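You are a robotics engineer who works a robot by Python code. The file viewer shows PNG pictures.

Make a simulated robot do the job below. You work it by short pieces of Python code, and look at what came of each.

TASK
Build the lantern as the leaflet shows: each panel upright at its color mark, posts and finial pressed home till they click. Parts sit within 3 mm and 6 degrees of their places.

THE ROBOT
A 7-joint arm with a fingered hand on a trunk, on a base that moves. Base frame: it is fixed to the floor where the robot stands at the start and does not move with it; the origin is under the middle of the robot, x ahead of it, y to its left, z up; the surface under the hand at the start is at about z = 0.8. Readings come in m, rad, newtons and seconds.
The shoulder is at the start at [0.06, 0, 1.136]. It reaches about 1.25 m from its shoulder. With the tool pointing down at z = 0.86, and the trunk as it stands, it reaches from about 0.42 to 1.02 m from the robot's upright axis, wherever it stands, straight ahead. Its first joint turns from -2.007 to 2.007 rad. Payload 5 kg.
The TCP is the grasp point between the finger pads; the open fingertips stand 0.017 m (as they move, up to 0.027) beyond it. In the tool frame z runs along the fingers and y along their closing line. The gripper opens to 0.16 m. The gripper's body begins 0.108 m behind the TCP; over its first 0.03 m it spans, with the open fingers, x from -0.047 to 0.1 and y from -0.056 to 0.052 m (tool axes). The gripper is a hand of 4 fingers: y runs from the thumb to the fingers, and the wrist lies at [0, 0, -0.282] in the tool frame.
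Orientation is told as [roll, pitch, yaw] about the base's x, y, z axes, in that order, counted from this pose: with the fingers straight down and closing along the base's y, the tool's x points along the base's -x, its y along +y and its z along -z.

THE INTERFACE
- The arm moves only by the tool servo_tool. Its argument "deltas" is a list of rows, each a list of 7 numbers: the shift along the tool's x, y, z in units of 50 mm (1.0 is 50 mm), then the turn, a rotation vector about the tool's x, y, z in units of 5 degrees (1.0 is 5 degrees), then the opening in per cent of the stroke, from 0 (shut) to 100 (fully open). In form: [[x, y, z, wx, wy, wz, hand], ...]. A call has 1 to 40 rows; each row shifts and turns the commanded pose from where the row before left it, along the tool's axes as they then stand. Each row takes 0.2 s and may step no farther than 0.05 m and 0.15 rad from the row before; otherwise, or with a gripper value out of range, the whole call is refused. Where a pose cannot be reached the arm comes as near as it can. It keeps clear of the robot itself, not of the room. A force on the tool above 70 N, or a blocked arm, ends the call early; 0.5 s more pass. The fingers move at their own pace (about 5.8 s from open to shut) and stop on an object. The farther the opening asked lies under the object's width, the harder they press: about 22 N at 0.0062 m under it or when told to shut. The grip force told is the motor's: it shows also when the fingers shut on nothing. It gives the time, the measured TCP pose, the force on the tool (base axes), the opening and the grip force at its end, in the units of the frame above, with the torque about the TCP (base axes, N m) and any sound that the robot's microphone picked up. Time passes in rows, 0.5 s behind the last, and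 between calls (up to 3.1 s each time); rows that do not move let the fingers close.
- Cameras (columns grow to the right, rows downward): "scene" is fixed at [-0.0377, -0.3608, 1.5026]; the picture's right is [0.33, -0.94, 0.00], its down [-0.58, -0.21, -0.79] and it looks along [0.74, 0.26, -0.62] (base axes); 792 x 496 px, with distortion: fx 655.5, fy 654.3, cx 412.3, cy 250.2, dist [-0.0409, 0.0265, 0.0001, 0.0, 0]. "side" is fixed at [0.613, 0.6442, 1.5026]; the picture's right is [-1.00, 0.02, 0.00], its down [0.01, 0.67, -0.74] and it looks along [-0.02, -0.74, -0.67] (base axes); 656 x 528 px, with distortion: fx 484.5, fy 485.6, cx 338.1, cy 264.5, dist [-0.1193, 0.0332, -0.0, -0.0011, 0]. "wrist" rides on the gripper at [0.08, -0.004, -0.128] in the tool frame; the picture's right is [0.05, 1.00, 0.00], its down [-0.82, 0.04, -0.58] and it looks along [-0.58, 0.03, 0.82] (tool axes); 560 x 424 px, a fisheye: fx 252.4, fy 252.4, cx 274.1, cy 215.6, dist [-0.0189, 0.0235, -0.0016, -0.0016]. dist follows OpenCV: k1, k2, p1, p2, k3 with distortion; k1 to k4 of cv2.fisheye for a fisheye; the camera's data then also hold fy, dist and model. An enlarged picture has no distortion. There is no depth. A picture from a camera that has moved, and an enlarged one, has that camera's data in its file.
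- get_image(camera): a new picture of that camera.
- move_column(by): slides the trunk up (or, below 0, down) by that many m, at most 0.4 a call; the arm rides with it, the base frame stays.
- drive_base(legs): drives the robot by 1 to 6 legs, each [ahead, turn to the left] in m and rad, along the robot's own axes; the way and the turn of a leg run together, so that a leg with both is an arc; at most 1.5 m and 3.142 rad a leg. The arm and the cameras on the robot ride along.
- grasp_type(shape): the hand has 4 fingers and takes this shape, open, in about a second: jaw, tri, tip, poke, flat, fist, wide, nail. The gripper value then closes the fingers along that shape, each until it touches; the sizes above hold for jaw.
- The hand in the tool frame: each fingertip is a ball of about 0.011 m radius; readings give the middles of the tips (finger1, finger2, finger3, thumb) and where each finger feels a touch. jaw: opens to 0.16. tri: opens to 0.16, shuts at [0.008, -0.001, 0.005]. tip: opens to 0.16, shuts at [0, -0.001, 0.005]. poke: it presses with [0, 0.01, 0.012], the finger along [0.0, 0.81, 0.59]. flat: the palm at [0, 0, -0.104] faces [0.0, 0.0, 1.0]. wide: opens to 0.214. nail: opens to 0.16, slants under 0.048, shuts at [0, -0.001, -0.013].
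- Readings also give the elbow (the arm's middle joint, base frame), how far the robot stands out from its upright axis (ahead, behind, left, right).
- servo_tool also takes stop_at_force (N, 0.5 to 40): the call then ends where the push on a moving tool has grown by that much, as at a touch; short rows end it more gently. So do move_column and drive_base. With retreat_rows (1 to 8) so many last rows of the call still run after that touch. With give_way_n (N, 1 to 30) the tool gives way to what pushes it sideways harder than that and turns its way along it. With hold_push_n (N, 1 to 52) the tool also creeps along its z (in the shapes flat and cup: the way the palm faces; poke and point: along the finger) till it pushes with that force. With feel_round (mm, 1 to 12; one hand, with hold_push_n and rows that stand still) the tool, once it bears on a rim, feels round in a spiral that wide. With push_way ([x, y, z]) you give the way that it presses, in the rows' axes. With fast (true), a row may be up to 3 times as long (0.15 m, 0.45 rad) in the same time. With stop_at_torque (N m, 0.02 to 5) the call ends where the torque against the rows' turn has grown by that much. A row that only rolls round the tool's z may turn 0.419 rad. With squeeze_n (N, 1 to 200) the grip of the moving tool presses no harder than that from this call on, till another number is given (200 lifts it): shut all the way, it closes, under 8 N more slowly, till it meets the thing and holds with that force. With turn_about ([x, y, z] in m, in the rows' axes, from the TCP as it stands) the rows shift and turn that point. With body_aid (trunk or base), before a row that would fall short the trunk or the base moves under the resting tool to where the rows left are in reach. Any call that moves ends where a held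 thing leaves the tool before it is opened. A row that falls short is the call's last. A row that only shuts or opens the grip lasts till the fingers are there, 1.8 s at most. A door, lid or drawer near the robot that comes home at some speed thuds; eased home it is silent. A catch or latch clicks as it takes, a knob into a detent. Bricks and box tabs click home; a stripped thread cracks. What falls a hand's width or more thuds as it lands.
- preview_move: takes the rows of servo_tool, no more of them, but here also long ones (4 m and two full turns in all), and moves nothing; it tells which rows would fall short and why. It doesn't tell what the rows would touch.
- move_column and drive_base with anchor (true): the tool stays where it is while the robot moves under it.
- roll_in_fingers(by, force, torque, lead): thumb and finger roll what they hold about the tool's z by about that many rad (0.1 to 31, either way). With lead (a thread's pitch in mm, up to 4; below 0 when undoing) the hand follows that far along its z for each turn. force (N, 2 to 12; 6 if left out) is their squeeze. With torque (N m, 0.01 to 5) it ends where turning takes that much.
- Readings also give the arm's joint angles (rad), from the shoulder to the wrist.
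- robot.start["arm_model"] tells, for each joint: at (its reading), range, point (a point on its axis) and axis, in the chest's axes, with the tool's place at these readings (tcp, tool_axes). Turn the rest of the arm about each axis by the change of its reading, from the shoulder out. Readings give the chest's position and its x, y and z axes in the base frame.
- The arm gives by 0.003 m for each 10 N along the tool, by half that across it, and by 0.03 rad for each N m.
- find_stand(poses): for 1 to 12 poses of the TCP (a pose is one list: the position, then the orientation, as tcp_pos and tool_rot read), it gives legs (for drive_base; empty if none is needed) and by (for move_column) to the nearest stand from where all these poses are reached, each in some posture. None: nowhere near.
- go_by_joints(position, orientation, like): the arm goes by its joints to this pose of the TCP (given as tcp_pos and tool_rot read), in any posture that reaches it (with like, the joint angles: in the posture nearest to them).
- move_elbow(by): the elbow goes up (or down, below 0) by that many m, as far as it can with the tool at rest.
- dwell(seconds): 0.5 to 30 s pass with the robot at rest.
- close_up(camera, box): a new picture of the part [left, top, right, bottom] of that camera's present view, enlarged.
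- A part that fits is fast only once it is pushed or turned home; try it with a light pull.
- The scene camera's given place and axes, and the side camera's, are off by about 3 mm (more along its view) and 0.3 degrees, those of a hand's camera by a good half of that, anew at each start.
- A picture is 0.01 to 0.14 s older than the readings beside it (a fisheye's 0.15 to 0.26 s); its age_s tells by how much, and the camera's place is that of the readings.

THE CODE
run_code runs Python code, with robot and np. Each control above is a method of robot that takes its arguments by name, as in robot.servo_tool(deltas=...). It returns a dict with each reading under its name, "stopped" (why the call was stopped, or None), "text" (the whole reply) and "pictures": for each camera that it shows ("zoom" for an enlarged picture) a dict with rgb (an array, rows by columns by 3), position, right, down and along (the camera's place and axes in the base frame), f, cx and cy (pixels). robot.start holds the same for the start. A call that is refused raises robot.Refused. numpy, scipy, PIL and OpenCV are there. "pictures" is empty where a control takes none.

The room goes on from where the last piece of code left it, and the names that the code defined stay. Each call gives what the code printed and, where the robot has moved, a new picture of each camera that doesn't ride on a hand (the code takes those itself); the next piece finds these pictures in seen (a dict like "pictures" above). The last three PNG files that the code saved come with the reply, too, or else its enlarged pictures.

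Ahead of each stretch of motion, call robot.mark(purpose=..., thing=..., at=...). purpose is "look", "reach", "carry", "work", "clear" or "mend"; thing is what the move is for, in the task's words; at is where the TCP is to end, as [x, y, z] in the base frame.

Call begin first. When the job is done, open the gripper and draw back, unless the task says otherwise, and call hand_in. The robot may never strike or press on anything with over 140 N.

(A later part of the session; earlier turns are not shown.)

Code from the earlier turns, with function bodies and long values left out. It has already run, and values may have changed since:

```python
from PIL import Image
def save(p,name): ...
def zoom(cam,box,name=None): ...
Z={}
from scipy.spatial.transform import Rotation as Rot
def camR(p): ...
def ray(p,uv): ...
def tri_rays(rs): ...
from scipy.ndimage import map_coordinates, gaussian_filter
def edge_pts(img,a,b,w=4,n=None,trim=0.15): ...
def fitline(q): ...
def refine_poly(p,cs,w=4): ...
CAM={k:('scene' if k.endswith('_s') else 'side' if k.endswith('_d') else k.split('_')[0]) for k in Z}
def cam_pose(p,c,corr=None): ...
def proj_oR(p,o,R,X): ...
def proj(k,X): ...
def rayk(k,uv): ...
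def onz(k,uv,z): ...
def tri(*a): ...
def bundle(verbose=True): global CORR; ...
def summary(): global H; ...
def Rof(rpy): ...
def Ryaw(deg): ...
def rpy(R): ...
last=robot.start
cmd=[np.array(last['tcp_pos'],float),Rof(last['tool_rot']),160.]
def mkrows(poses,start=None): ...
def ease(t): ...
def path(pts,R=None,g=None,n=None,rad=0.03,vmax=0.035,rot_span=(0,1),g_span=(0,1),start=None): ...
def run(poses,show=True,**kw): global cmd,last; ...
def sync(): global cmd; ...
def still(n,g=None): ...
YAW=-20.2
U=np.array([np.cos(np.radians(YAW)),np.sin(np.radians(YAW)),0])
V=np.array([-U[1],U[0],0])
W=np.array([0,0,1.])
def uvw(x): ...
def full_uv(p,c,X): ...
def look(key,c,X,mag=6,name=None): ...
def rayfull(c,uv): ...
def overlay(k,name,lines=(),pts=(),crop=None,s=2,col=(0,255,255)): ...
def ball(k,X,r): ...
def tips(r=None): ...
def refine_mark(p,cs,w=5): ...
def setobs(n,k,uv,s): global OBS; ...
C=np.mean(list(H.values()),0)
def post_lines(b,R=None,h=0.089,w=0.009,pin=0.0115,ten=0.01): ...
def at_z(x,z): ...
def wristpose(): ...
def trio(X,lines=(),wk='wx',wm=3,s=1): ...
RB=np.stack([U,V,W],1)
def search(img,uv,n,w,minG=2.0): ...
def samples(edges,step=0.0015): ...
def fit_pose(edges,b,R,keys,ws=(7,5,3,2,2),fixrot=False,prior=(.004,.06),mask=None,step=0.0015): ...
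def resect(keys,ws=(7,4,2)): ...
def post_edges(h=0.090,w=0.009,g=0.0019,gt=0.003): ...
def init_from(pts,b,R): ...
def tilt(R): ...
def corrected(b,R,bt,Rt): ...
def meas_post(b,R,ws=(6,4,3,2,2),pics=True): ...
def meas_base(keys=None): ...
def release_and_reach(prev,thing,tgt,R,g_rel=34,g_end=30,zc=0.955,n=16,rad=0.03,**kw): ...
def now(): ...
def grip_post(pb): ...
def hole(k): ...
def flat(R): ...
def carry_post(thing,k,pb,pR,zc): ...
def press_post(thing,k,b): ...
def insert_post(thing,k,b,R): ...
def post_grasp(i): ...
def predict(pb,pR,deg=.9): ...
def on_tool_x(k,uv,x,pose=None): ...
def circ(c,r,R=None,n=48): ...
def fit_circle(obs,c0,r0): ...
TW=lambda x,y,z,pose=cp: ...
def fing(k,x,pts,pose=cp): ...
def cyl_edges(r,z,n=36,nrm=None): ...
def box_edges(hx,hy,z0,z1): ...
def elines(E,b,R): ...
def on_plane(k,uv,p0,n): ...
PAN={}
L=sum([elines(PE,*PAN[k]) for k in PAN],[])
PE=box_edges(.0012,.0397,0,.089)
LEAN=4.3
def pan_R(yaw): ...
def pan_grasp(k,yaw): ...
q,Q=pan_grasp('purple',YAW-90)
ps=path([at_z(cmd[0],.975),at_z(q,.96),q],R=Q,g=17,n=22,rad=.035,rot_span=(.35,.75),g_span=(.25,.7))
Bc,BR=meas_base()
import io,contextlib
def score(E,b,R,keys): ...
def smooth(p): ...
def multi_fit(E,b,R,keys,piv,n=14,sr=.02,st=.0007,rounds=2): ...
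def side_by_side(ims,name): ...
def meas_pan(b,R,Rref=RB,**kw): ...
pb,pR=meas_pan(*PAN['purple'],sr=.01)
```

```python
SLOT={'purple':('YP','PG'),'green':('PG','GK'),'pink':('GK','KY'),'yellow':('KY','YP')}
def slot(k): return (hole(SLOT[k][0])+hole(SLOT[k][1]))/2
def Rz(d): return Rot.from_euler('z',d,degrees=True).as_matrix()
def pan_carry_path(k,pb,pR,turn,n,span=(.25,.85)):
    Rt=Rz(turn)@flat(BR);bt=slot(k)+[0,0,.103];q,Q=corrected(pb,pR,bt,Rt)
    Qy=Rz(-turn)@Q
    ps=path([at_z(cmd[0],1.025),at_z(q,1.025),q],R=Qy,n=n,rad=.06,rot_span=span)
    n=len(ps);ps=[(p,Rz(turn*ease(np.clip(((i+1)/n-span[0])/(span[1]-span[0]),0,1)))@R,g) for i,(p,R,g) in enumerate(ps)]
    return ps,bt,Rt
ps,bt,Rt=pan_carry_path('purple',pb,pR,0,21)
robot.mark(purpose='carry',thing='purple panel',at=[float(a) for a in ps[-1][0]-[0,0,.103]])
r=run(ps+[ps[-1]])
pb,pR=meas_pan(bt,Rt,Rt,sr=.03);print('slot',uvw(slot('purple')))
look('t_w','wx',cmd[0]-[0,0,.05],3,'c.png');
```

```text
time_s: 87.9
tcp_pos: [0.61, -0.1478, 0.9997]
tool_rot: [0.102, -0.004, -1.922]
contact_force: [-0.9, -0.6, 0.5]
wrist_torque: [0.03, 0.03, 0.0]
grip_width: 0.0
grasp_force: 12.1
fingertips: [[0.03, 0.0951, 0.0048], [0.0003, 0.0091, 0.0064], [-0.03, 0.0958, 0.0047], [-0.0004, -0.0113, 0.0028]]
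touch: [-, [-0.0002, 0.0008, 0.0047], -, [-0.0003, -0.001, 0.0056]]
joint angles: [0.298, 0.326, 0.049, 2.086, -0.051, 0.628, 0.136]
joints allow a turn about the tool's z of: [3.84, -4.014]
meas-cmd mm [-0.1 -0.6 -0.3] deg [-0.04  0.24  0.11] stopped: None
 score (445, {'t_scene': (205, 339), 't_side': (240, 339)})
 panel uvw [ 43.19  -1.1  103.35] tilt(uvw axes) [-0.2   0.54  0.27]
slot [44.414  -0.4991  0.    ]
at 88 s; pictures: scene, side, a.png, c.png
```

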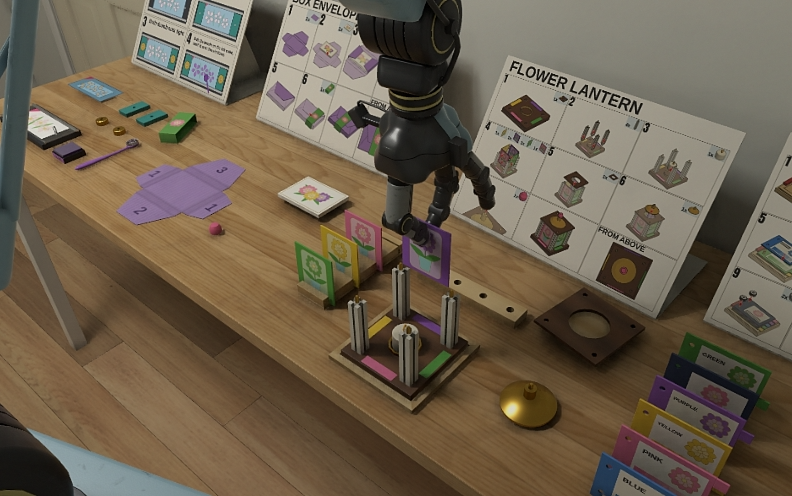

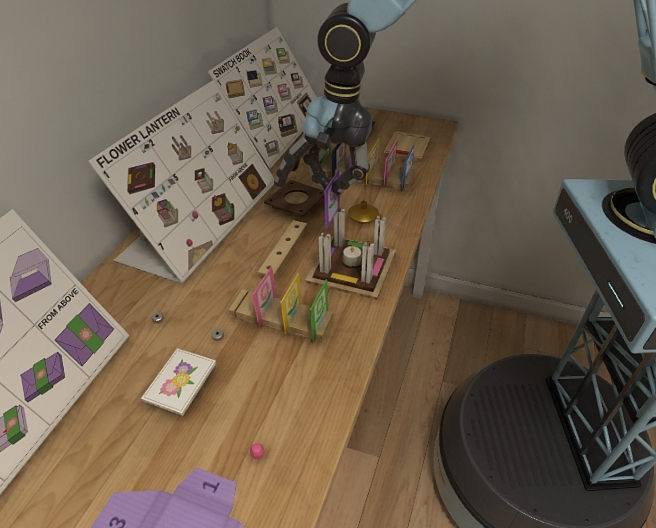

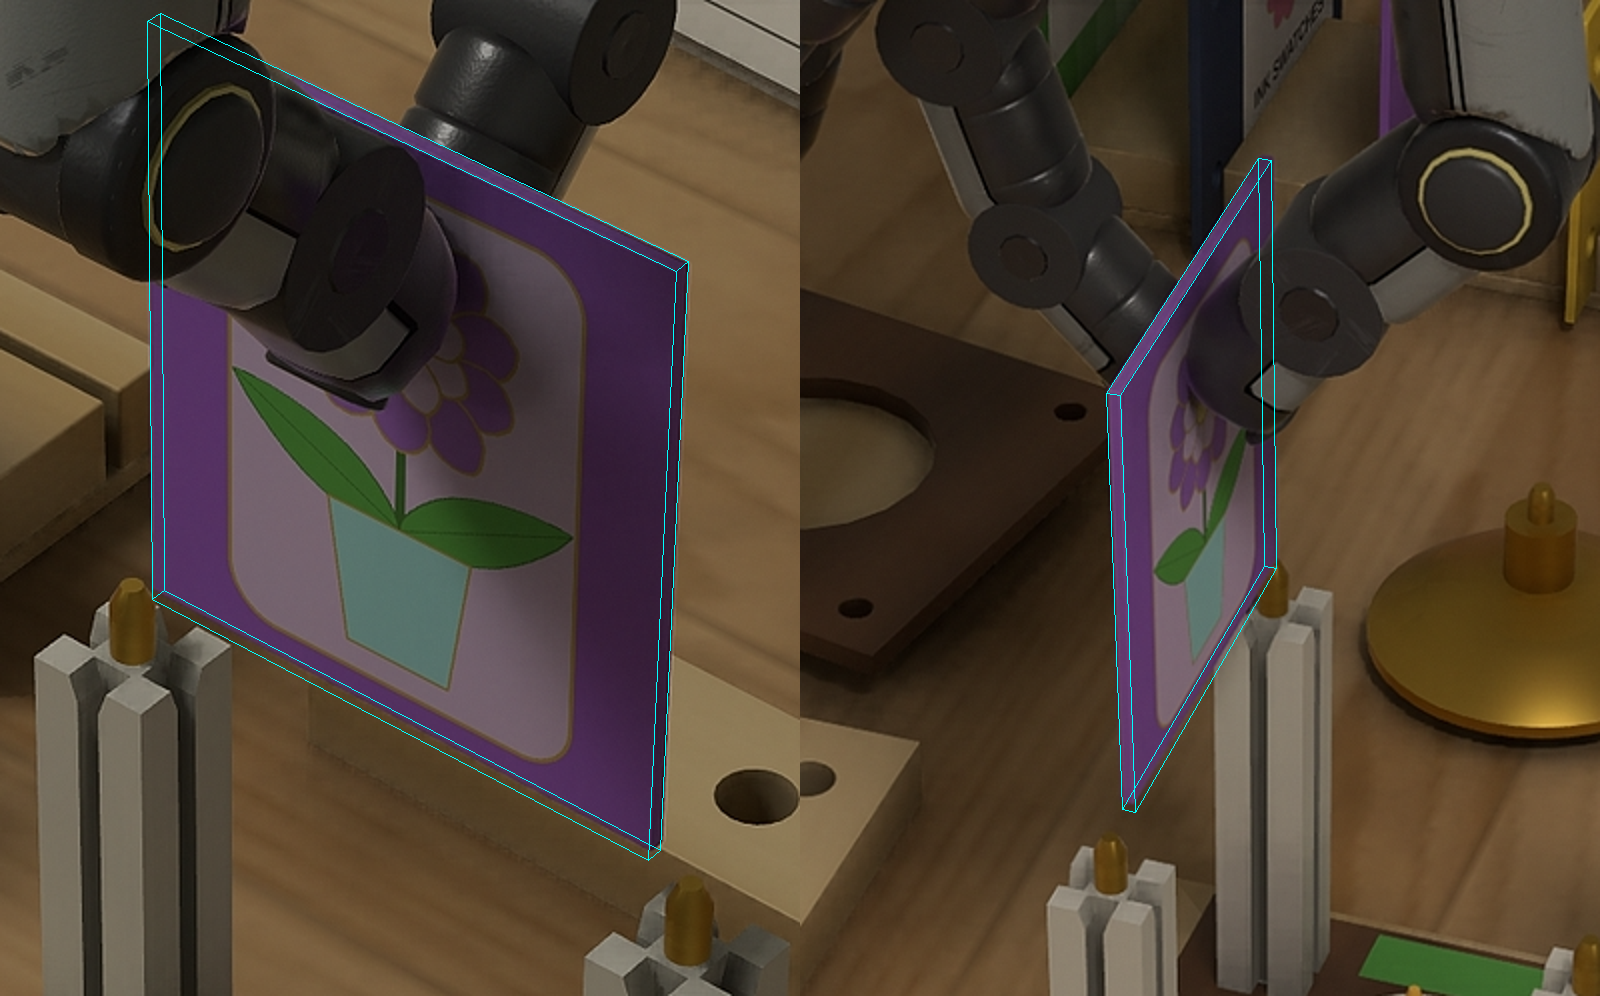

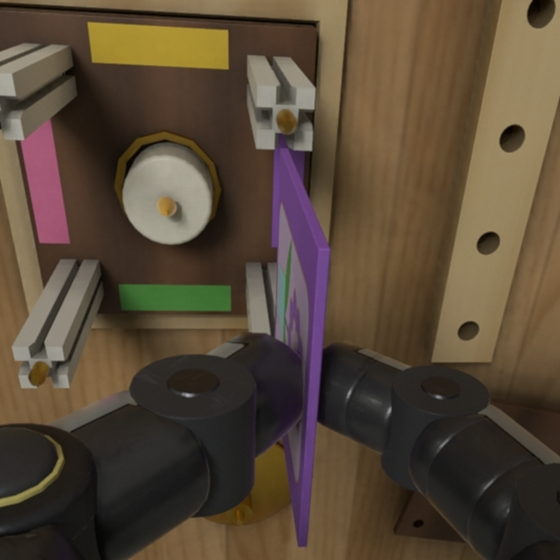

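```python
PE=box_edges(.0012,.0397,0.001,.089)
def align_pan(k,pb,pR,Rt,h=.0915):
    bt=slot(k)+[0,0,h];q,Q=corrected(pb,pR,bt,Rt);ps=path([q+[0,0,.002],q],R=Q,n=3,rot_span=(0,.7));run(ps+[ps[-1]],show=False)
    b,R=meas_pan(bt,Rt,Rt,sr=.008,n=8);print(' off slot',(RB.T@(b-slot(k))*1000).round(2),last['contact_force']);return b,R
pb,pR=align_pan('purple',pb,pR,Rt)
```

```text
meas-cmd mm [-0.1 -1.2 -0.1] deg [0.12 0.09 0.1 ] stopped: None
 score (513, {'t_scene': (273, 336), 't_side': (240, 336)})
 panel uvw [45.9  -0.13 91.22] tilt(uvw axes) [ 0.24 -0.48  0.03]
 off slot [ 1.49  0.37 91.22] [0.7, 0.5, 0.2]
at 89 s; pictures: scene, side, a.png
```

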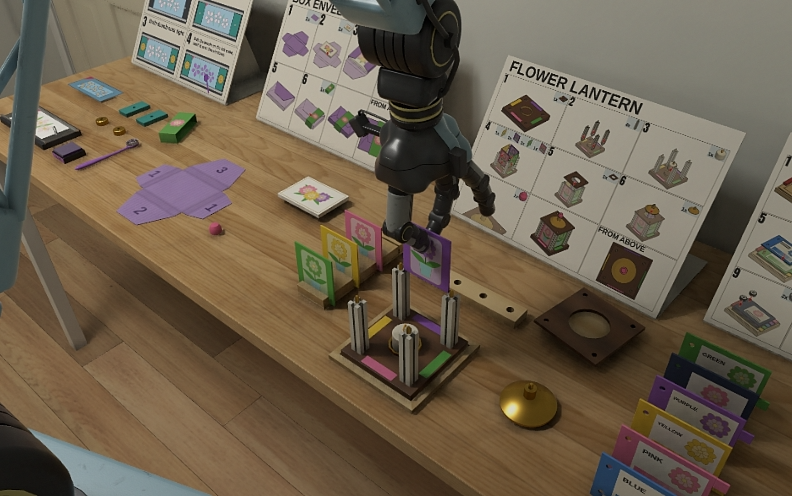

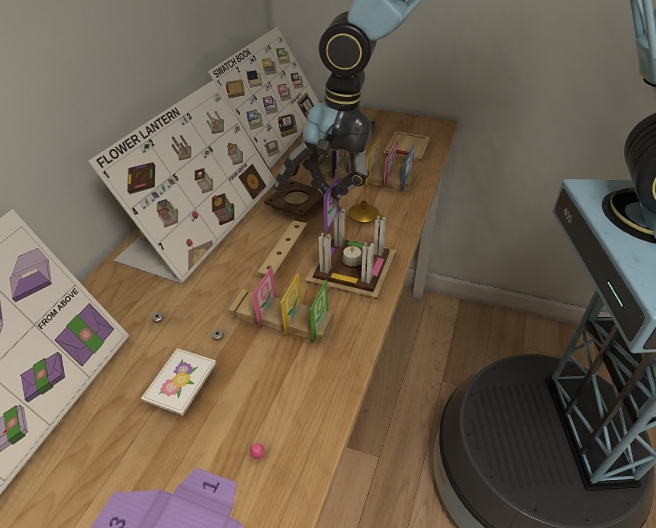

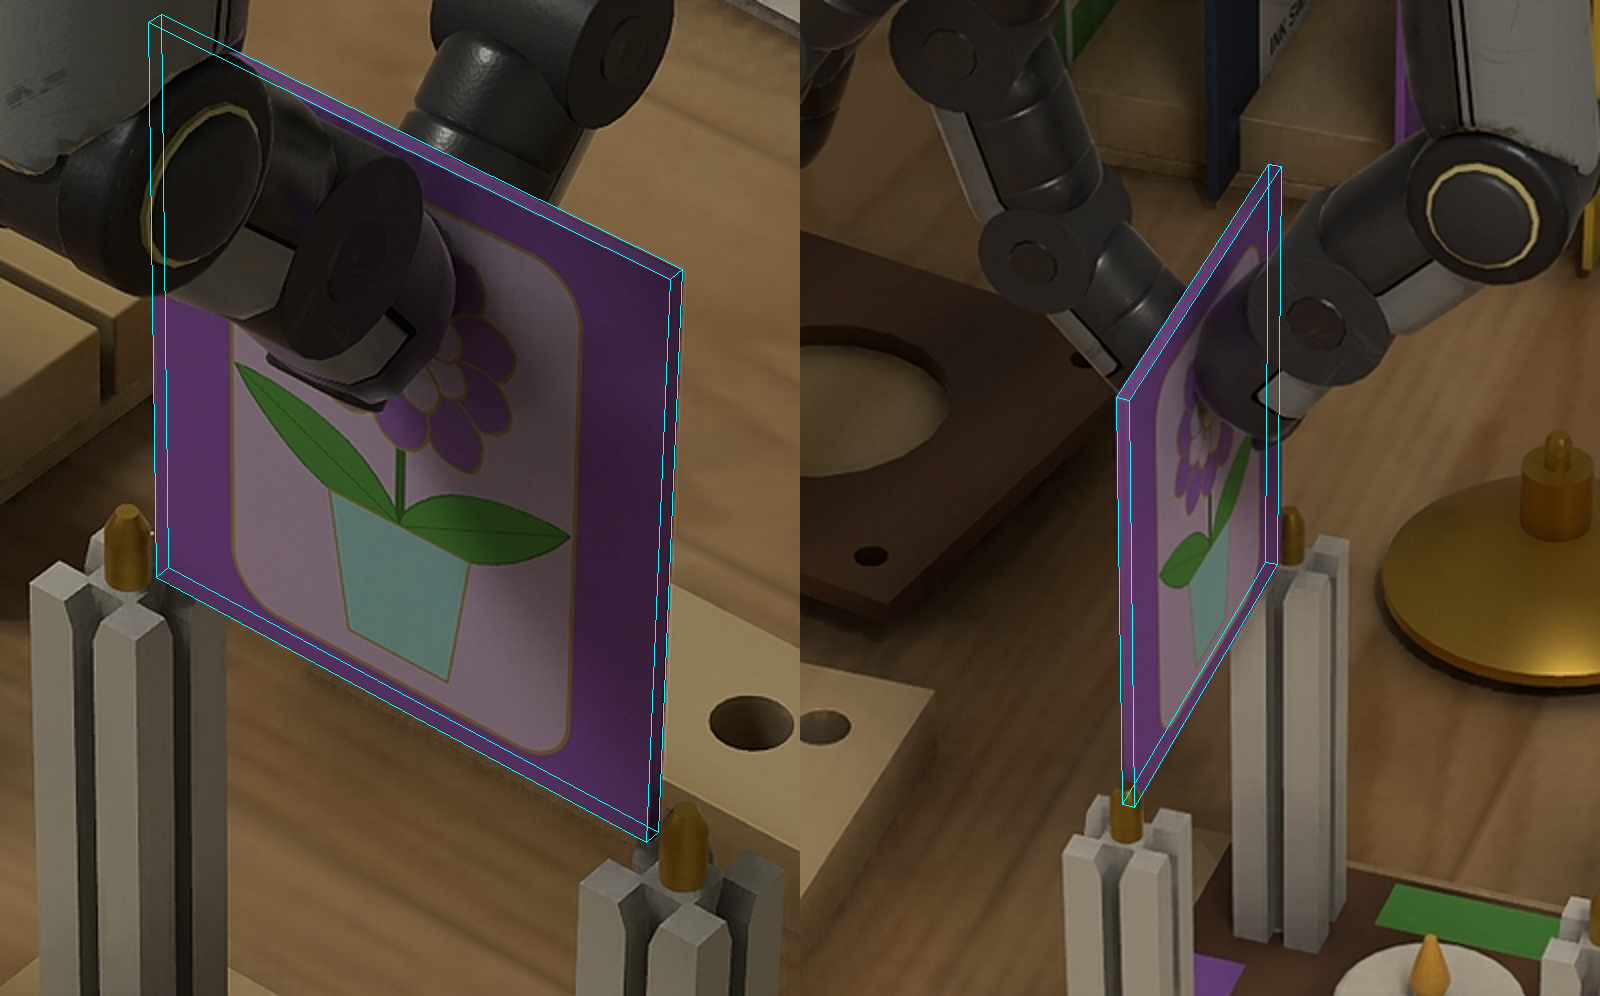

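```python
def enter_pan(k,pb,pR,Rt,gain=.6):
    h=pb[2]-C[2];q,Q=corrected(pb,pR,slot(k)+[0,0,h],Rt)
    q=cmd[0]+gain*(q-cmd[0]);Q=Rot.from_rotvec(gain*Rot.from_matrix(Q@cmd[1].T).as_rotvec()).as_matrix()@cmd[1]
    hs=[h-.0005,.089,.086,.083,.079] if h<.095 else [h-.003,.095,.092,.089,.086,.083,.079]
    r=run([(q-[0,0,h-x],Q,0) for x in hs],show=False,stop_at_force=3)
    b,R=meas_pan(slot(k)+[0,0,.079+last['tcp_pos'][2]-cmd[0][2]],Rt,Rt,sr=.008,n=8);print(' off slot',(RB.T@(b-slot(k))*1000).round(2),last['contact_force'])
    ok=r['stopped'] is None and b[2]-C[2]<.082 and np.linalg.norm((b-slot(k))[:2])<.0018 and Rot.from_matrix(R@Rt.T).magnitude()<np.radians(1.8)
    return b,R,ok
def slide_pan(k,pb,pR,Rt):
    h=pb[2]-C[2]+.001;d=slot(k)-(pb+pR[:,2]*.076);d[2]=0;print(' pinch off',-RB.T@d*1000)
    p0=cmd[0].copy();zs=np.r_[np.linspace(0,h-.004,16)[1:],h-.002,h+.0003]
    r=run([(p0+.6*d*min(1,(i+1)/5)-[0,0,z],cmd[1],0) for i,z in enumerate(zs)],stop_at_force=4)
    b,R=meas_pan(slot(k)+[0,0,-.001+max(0,last['tcp_pos'][2]-cmd[0][2]-.001)],Rt,Rt,sr=.005,n=6);print(' off slot',(RB.T@(b-slot(k))*1000).round(2));return b,R
pb,pR,ok=enter_pan('purple',pb,pR,Rt)
if ok: pb,pR=slide_pan('purple',pb,pR,Rt)
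Bc,BR=meas_base()
look('t_w','wx',cmd[0]-[0,0,.01],2.5,'c.png');
```

```text
meas-cmd mm [ 1.  -0.9 -0.6] deg [ 0.11 -0.34  0.11] stopped: None
 score (496, {'t_scene': (248, 336), 't_side': (248, 336)})
 panel uvw [45.27 -0.42 79.53] tilt(uvw axes) [ 0.22 -0.46 -0.04]
 off slot [ 0.85  0.08 79.53] [0.9, -0.4, -0.1]
 pinch off [ 0.2421 -0.2175  0.    ]
time_s: 94.4
tcp_pos: [0.6098, -0.1479, 0.8942]
tool_rot: [0.113, 0.001, -1.927]
contact_force: [0.1, 1.2, 1.6]
wrist_torque: [-0.02, 0.03, -0.05]
grip_width: 0.0
grasp_force: 12.5
fingertips: [[0.03, 0.0951, 0.0048], [0.0003, 0.0091, 0.0064], [-0.03, 0.0958, 0.0047], [-0.0003, -0.0107, 0.0037]]
touch: [-, [0.0003, 0.0004, 0.0052], -, [0.0002, -0.0012, 0.005]]
joint angles: [0.281, 0.492, 0.028, 2.138, -0.061, 0.4, 0.154]
joints allow a turn about the tool's z of: [3.84, -4.189]
meas-cmd mm [-0.3 -1.2 -0.9] deg [ 0.05 -0.19  0.11] stopped: None
 score (362, {'t_scene': (204, 336), 't_side': (158, 336)})
 panel uvw [44.31  1.53 -1.4 ] tilt(uvw axes) [ 0.26 -0.32  0.01]
 off slot [-0.11  2.02 -1.4 ]
 fit {'b_scene': (273, 0.96), 'b_side': (281, 0.91)}
 base [-0.78 -0.47 -0.03] [-0.03  0.07 -0.09]
at 94 s; pictures: scene, side, a.png, c.png
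```

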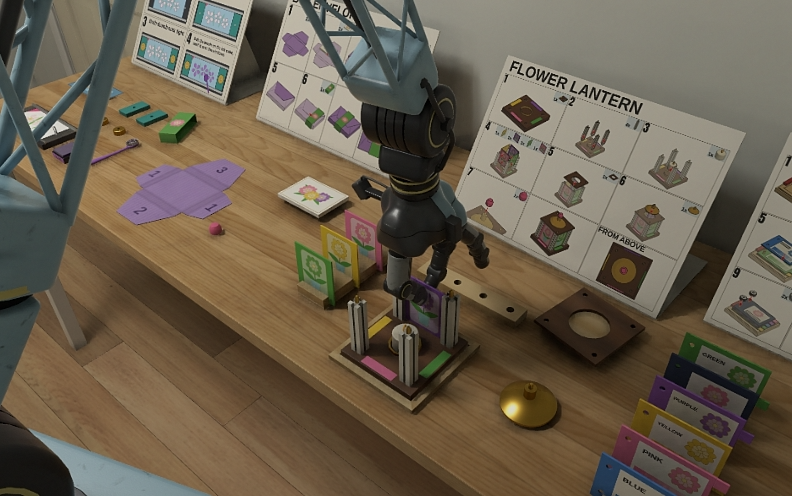

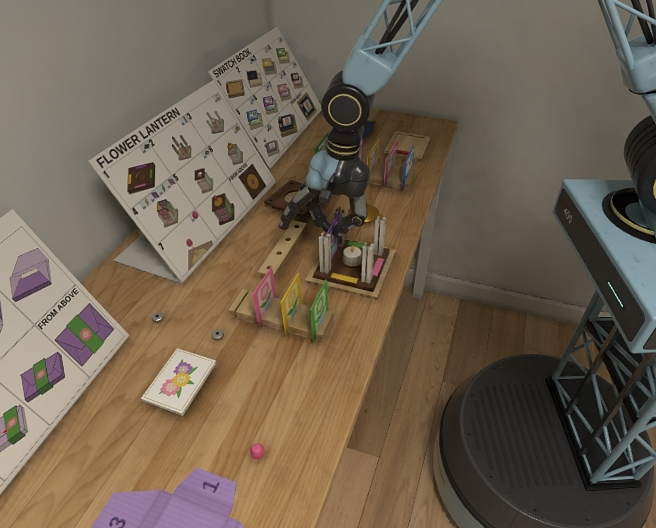

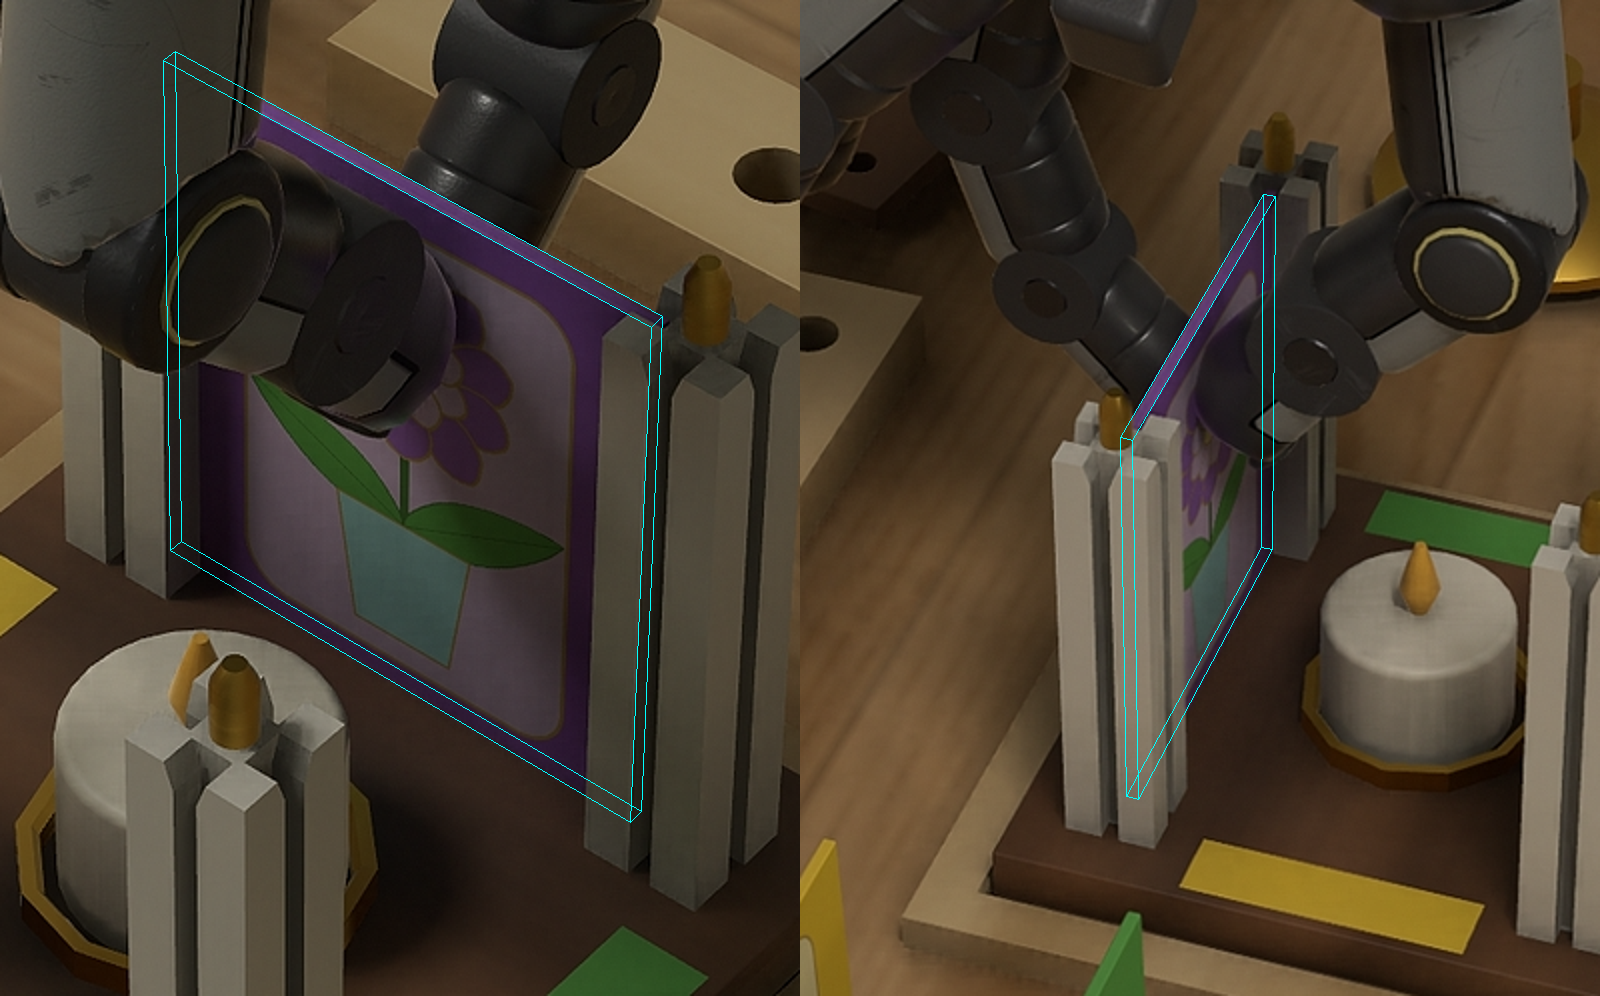

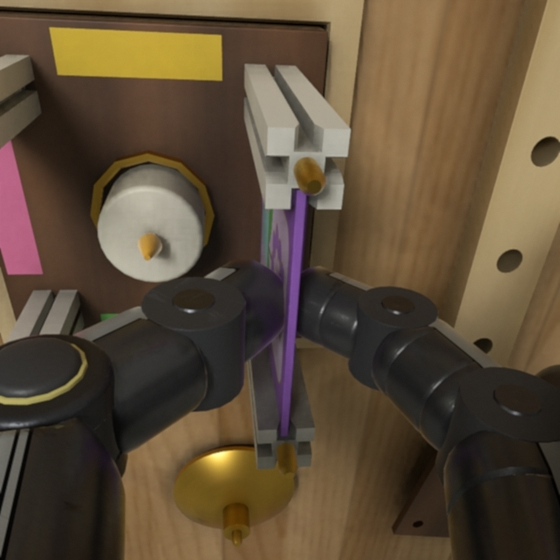

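```python
def pan_grasp(k,yaw,lean):
    b,Rp=PAN[k];pin=b+Rp[:,2]*.0765-0.0006*U+.0004*V;R=Ryaw(yaw);R=Rot.from_rotvec(-np.radians(lean)*R[:,0]).as_matrix()@R;return pin-R@np.array([0,-.0003,.005]),R
q,Q=pan_grasp('pink',YAW-90,5.4)
r=release_and_reach('purple panel','pink panel',q,Q,g_rel=17,g_end=17,zc=.96,n=17)
Bc,BR=meas_base()
assert r['stopped'] is None and np.linalg.norm(now()[0]-q)<.003
r=run(still(3,0))
pb,pR=meas_pan(*PAN['pink'],sr=.01,n=8)
ps,bt,Rt=pan_carry_path('pink',pb,pR,180,39,span=(.2,.95))
rows=mkrows(ps);print(max(np.linalg.norm(x[3:6]) for x in rows)*5);print(robot.preview_move(deltas=rows)['text'])
```

```text
meas-cmd mm [ 0.1 -1.4 -0.2] deg [ 0.15 -0.23  0.11] stopped: None
time_s: 99.8
tcp_pos: [0.7402, 0.0032, 0.8837]
tool_rot: [0.099, -0.002, -1.92]
contact_force: [0.6, 1.1, -0.3]
wrist_torque: [0.02, 0.0, -0.01]
grip_width: 0.018
grasp_force: 0.1
fingertips: [[0.03, 0.1237, -0.0144], [-0.0004, 0.0194, 0.006], [-0.0299, 0.1237, -0.0145], [-0.0003, -0.0213, 0.0037]]
joint angles: [0.007, 0.658, 0.035, 1.831, -0.108, 0.564, 0.457]
joints allow a turn about the tool's z of: [3.491, -4.189]
meas-cmd mm [ 0.2  0.1 -1.1] deg [-0.2  -0.22  0.19] stopped: None
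 fit {'b_scene': (270, 0.97), 'b_side': (283, 0.92)}
 base [-0.78 -0.47 -0.03] [-0.03  0.06 -0.09]
time_s: 101.5
tcp_pos: [0.7402, 0.0031, 0.8839]
tool_rot: [0.099, -0.002, -1.92]
contact_force: [0.2, -0.7, 0.0]
mean force: [-0.19, -0.09, 0.07]
wrist_torque: [-0.04, 0.03, 0.02]
grip_width: 0.0
grasp_force: 11.9
fingertips: [[0.0291, 0.1124, -0.0039], [0.0002, 0.0076, 0.0069], [-0.0298, 0.1132, -0.0054], [0.0, -0.0117, 0.004]]
touch: [-, [-0.0003, 0.0001, 0.0045], -, [0.0002, -0.0022, 0.0045]]
joint angles: [0.007, 0.658, 0.035, 1.833, -0.108, 0.564, 0.457]
joints allow a turn about the tool's z of: [3.491, -4.189]
meas-cmd mm [ 0.2  0.  -0.9] deg [-0.2  -0.22  0.19] stopped: None
 score (444, {'t_scene': (207, 336), 't_side': (237, 336)})
 panel uvw [112.28 185.22 -12.65] tilt(uvw axes) [0.07 0.75 0.05]
9.219753629792818
every row is in reach
fingertips at the last pose, as now bent (base frame): [[0.411, -0.108, 1.016], [0.517, -0.115, 0.995], [0.431, -0.051, 1.017], [0.536, -0.122, 0.995]]
at 102 s; pictures: scene, side, a.png
```

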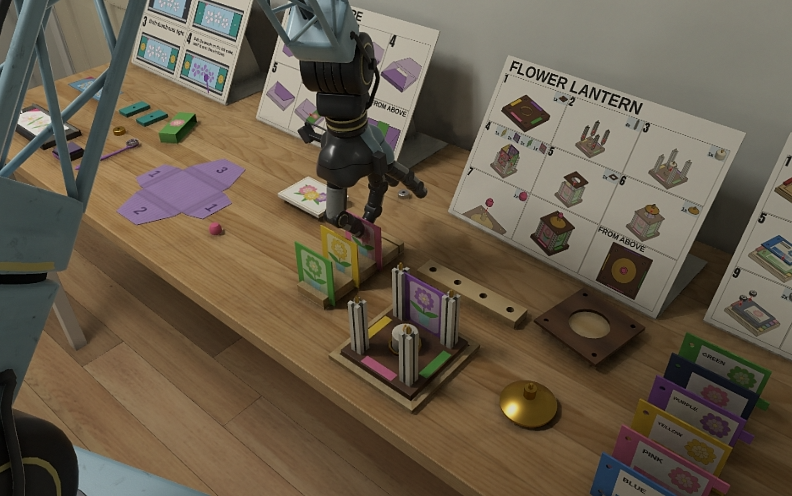

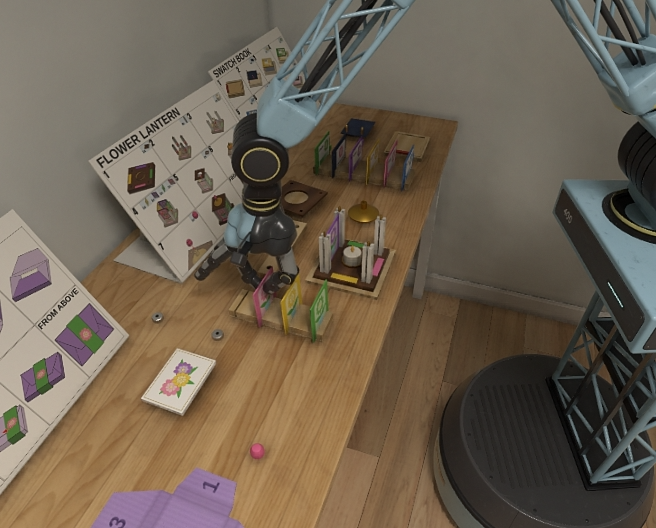

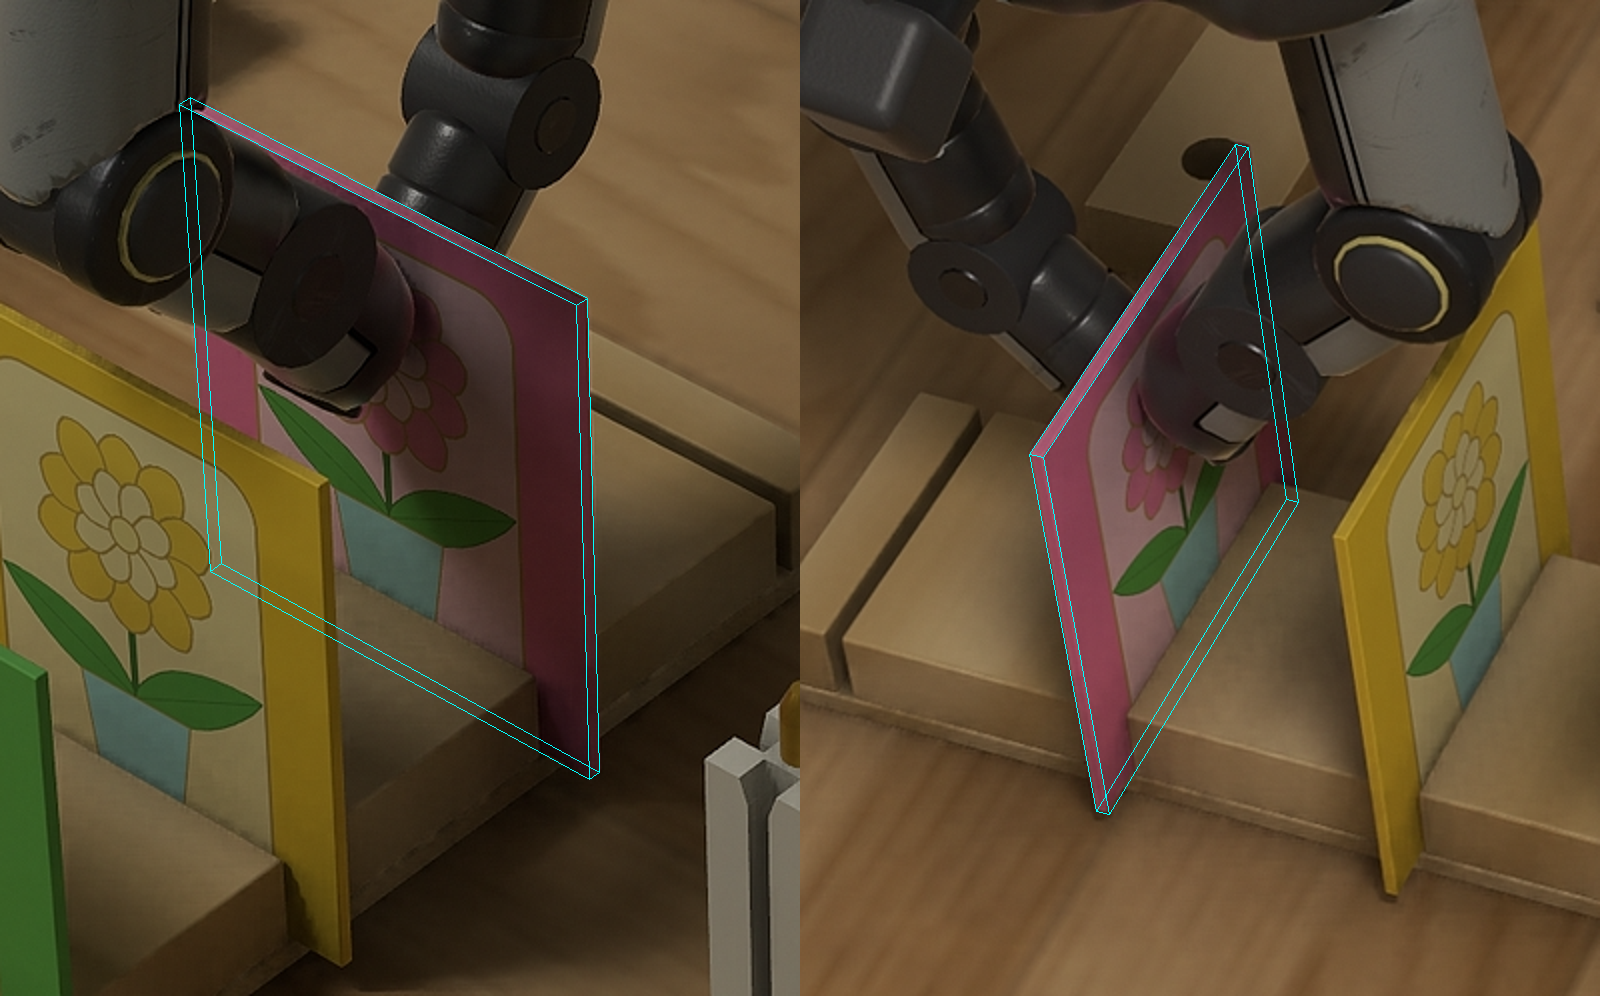

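```python
def trap(t,a=.2):
    t=float(np.clip(t,0,1));v=1/(1-a)
    return v*t*t/(2*a) if t<a else 1-v*(1-t)**2/(2*a) if t>1-a else v*(t-a/2)
def turn_path(pts,Q,turn,n,span,rad=.06,**kw):
    ps=path(pts,R=Rz(-turn)@Q,n=n,rad=rad,rot_span=span,**kw);n=len(ps)
    return [(p,Rz(turn*trap(((i+1)/n-span[0])/(span[1]-span[0])))@R,g) for i,(p,R,g) in enumerate(ps)]
def pan_carry_path(k,pb,pR,turn,n,span=(.25,.85)):
    Rt=Rz(turn)@flat(BR);bt=slot(k)+[0,0,.103];q,Q=corrected(pb,pR,bt,Rt)
    return turn_path([at_z(cmd[0],1.025),at_z(q,1.025),q],Q,turn,n,span),bt,Rt
ps,bt,Rt=pan_carry_path('pink',pb,pR,180,39,span=(.2,.92))
robot.mark(purpose='carry',thing='pink panel',at=[float(a) for a in ps[-1][0]-[0,0,.103]])
r=run(ps+[ps[-1]])
pb,pR=meas_pan(bt,Rt,Rt,sr=.02,st=.0015);print('off slot',RB.T@(pb-slot('pink'))*1000)
look('t_w','wx',cmd[0]-[0,0,.05],3,'c.png');
```

```text
time_s: 110.0
tcp_pos: [0.5253, -0.1185, 0.9997]
tool_rot: [0.104, -0.003, 1.217]
contact_force: [0.0, -0.2, -0.2]
wrist_torque: [0.06, -0.04, 0.03]
grip_width: 0.0
grasp_force: 12.3
fingertips: [[0.0295, 0.0943, 0.0036], [0.0002, 0.0076, 0.0069], [-0.0304, 0.0946, 0.0052], [0.0, -0.0117, 0.004]]
touch: [-, [-0.0001, 0.0001, 0.0054], -, [-0.0002, -0.0024, 0.0049]]
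joint angles: [1.002, 0.4, 0.876, 2.161, -0.375, 0.859, -2.67]
joints allow a turn about the tool's z of: [6.283, -1.047]
meas-cmd mm [-0.5 -1.8 -0.8] deg [ 0.03 -0.21  0.07] stopped: None
 score (494, {'t_scene': (186, 336), 't_side': (308, 336)})
 panel uvw [-43.96  -0.98 104.05] tilt(uvw axes) [ 0.16 -0.82 -0.22]
off slot [  1.8181  -0.5598 104.0487]
at 110 s; pictures: scene, side, a.png, c.png
```

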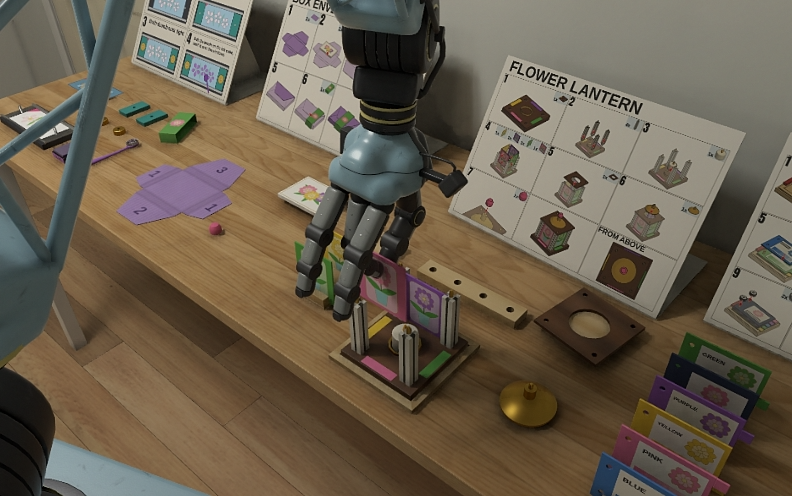

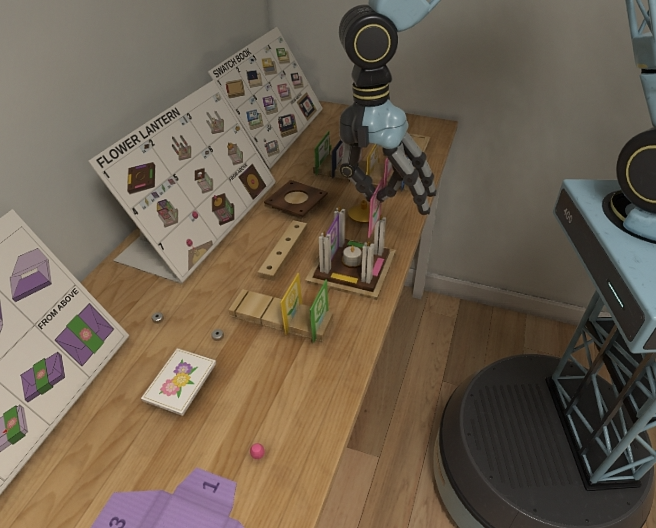

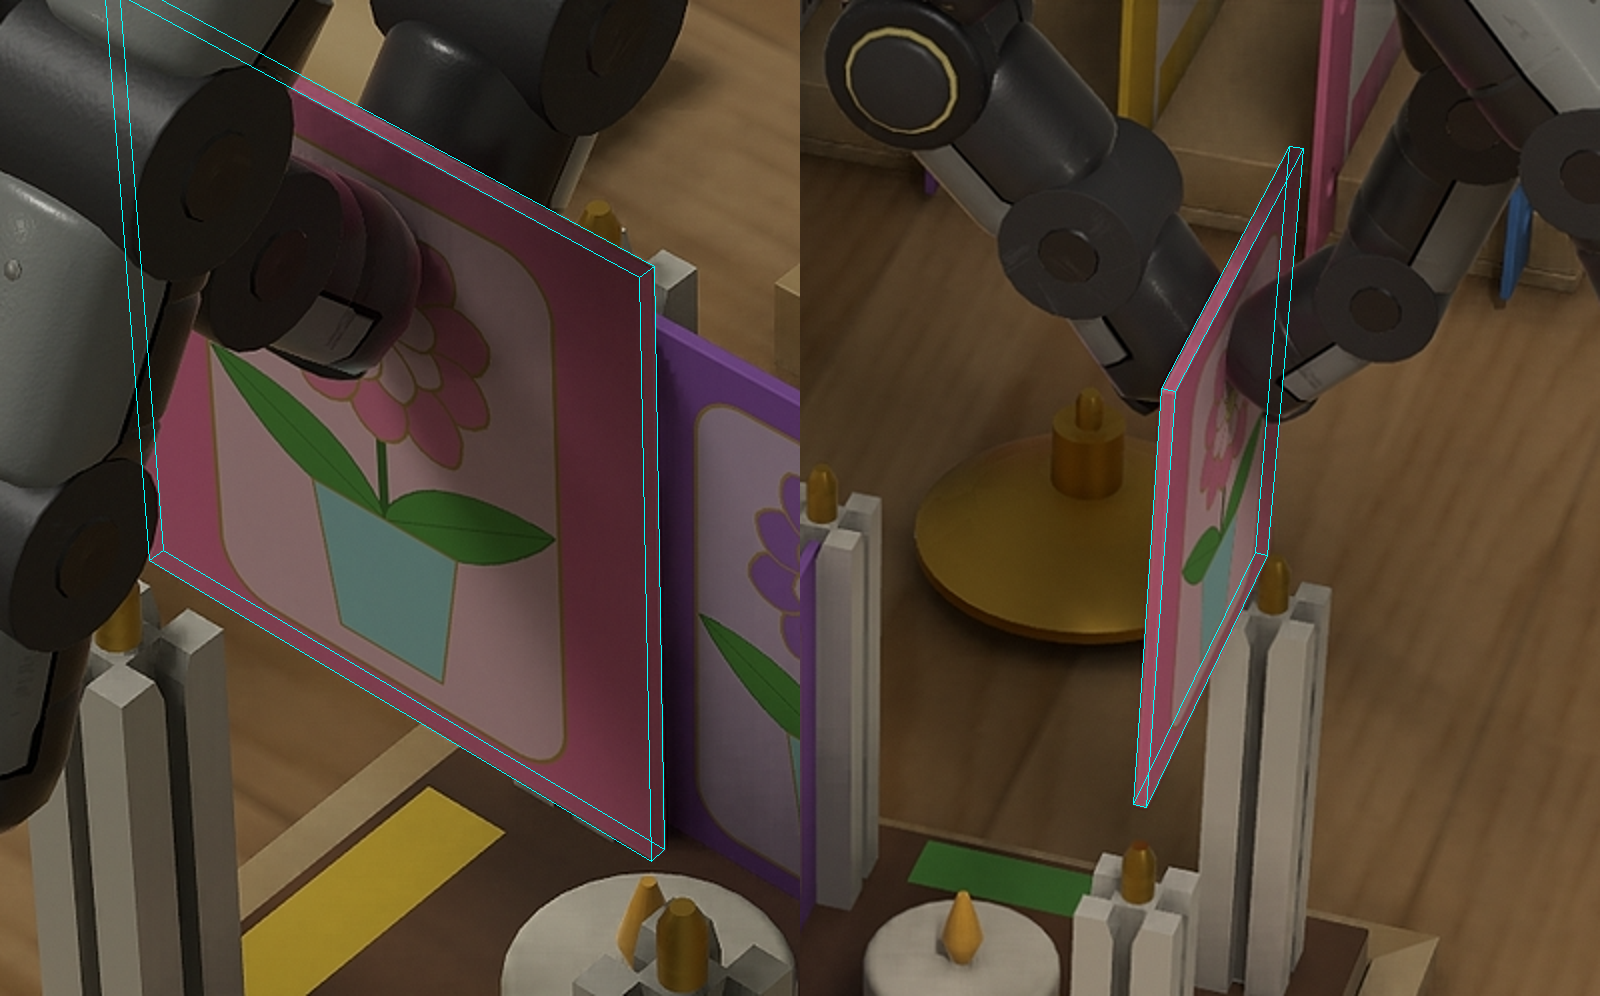

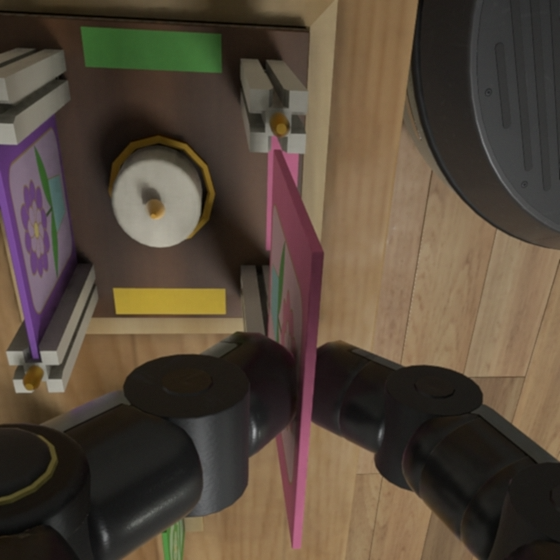

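```python
def part(q,Q,gain,z=True):
    q2=cmd[0]+gain*(q-cmd[0]);q2[2]=q[2]
    return q2,Rot.from_rotvec(gain*Rot.from_matrix(Q@cmd[1].T).as_rotvec()).as_matrix()@cmd[1]
def align_pan(k,pb,pR,Rt,h=.092,gain=.7):
    bt=slot(k)+[0,0,h];q,Q=part(*corrected(pb,pR,bt,Rt),gain);ps=path([q+[0,0,.002],q],R=Q,n=3,rot_span=(0,.7));run(ps+[ps[-1]],show=False)
    b,R=meas_pan(bt,Rt,Rt,sr=.008,n=8);print(' off slot',(RB.T@(b-slot(k))*1000).round(2),last['contact_force']);return b,R
def put_pan(k,pb,pR,Rt):
    e=Rt.T@(pb-slot(k))*1000
    if abs(e[0])>.7 or abs(e[1])>.4:
        pb,pR=align_pan(k,pb,pR,Rt);e=Rt.T@(pb-slot(k))*1000
        if abs(e[0])>1.6 or abs(e[1])>1.0: return pb,pR
    pb,pR,ok=enter_pan(k,pb,pR,Rt)
    if ok: pb,pR=slide_pan(k,pb,pR,Rt)
    return pb,pR
pb,pR=put_pan('pink',pb,pR,Rt)
Bc,BR=meas_base()
look('t_w','wx',cmd[0]-[0,0,.01],2.5,'c.png');
```

```text
meas-cmd mm [-0.9 -2.2 -1. ] deg [-0.23 -0.24 -0.03] stopped: None
 score (490, {'t_scene': (200, 336), 't_side': (290, 336)})
 panel uvw [-44.43  -0.95  91.63] tilt(uvw axes) [-0.16 -0.43 -0.2 ]
 off slot [ 1.35 -0.53 91.63] [0.6, 0.5, -0.4]
meas-cmd mm [ 0.3 -1.  -0.1] deg [ 0.03 -0.42  0.31] stopped: None
 score (455, {'t_scene': (188, 336), 't_side': (267, 336)})
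 panel uvw [-45.27   0.44  79.49] tilt(uvw axes) [ 0.27 -0.09  0.31]
 off slot [ 0.51  0.86 79.49] [-0.3, -0.1, -0.6]
 pinch off [0.3891 0.5083 0.    ]
time_s: 116.7
tcp_pos: [0.5257, -0.1182, 0.8947]
tool_rot: [0.116, -0.006, 1.224]
contact_force: [0.6, 0.3, 1.3]
wrist_torque: [-0.02, 0.03, 0.0]
grip_width: 0.0
grasp_force: 11.6
fingertips: [[0.0295, 0.0943, 0.0036], [0.0002, 0.0076, 0.0069], [-0.0304, 0.0946, 0.0052], [0.0002, -0.0113, 0.0026]]
touch: [-, [-0.0002, 0.0003, 0.0053], -, [0.0001, -0.0022, 0.005]]
joint angles: [0.857, 0.578, 0.717, 2.199, -0.565, 0.689, -2.525]
joints allow a turn about the tool's z of: [6.283, -1.047]
stopped in row 17: the force on the tool changed by as much as was asked; the commanded pose now lies on the row's line, as far along as the tool got
meas-cmd mm [ 0.8 -2.3 -0.3] deg [ 0.16 -0.41  0.2 ] stopped: stopped in row 17: the force on the tool changed by as much as was asked; the commanded pose now lies on the row's line, as far along as the tool got
 score (387, {'t_scene': (192, 336), 't_side': (195, 336)})
 panel uvw [-45.19   1.87  -0.97] tilt(uvw axes) [ 0.3 -0.3  0.2]
 off slot [ 0.59  2.29 -0.97]
 fit {'b_scene': (209, 0.94), 'b_side': (291, 0.74)}
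 base [-0.87 -0.76  0.03] [-0.4   0.14 -0.22]
at 117 s; pictures: scene, side, a.png, c.png
```

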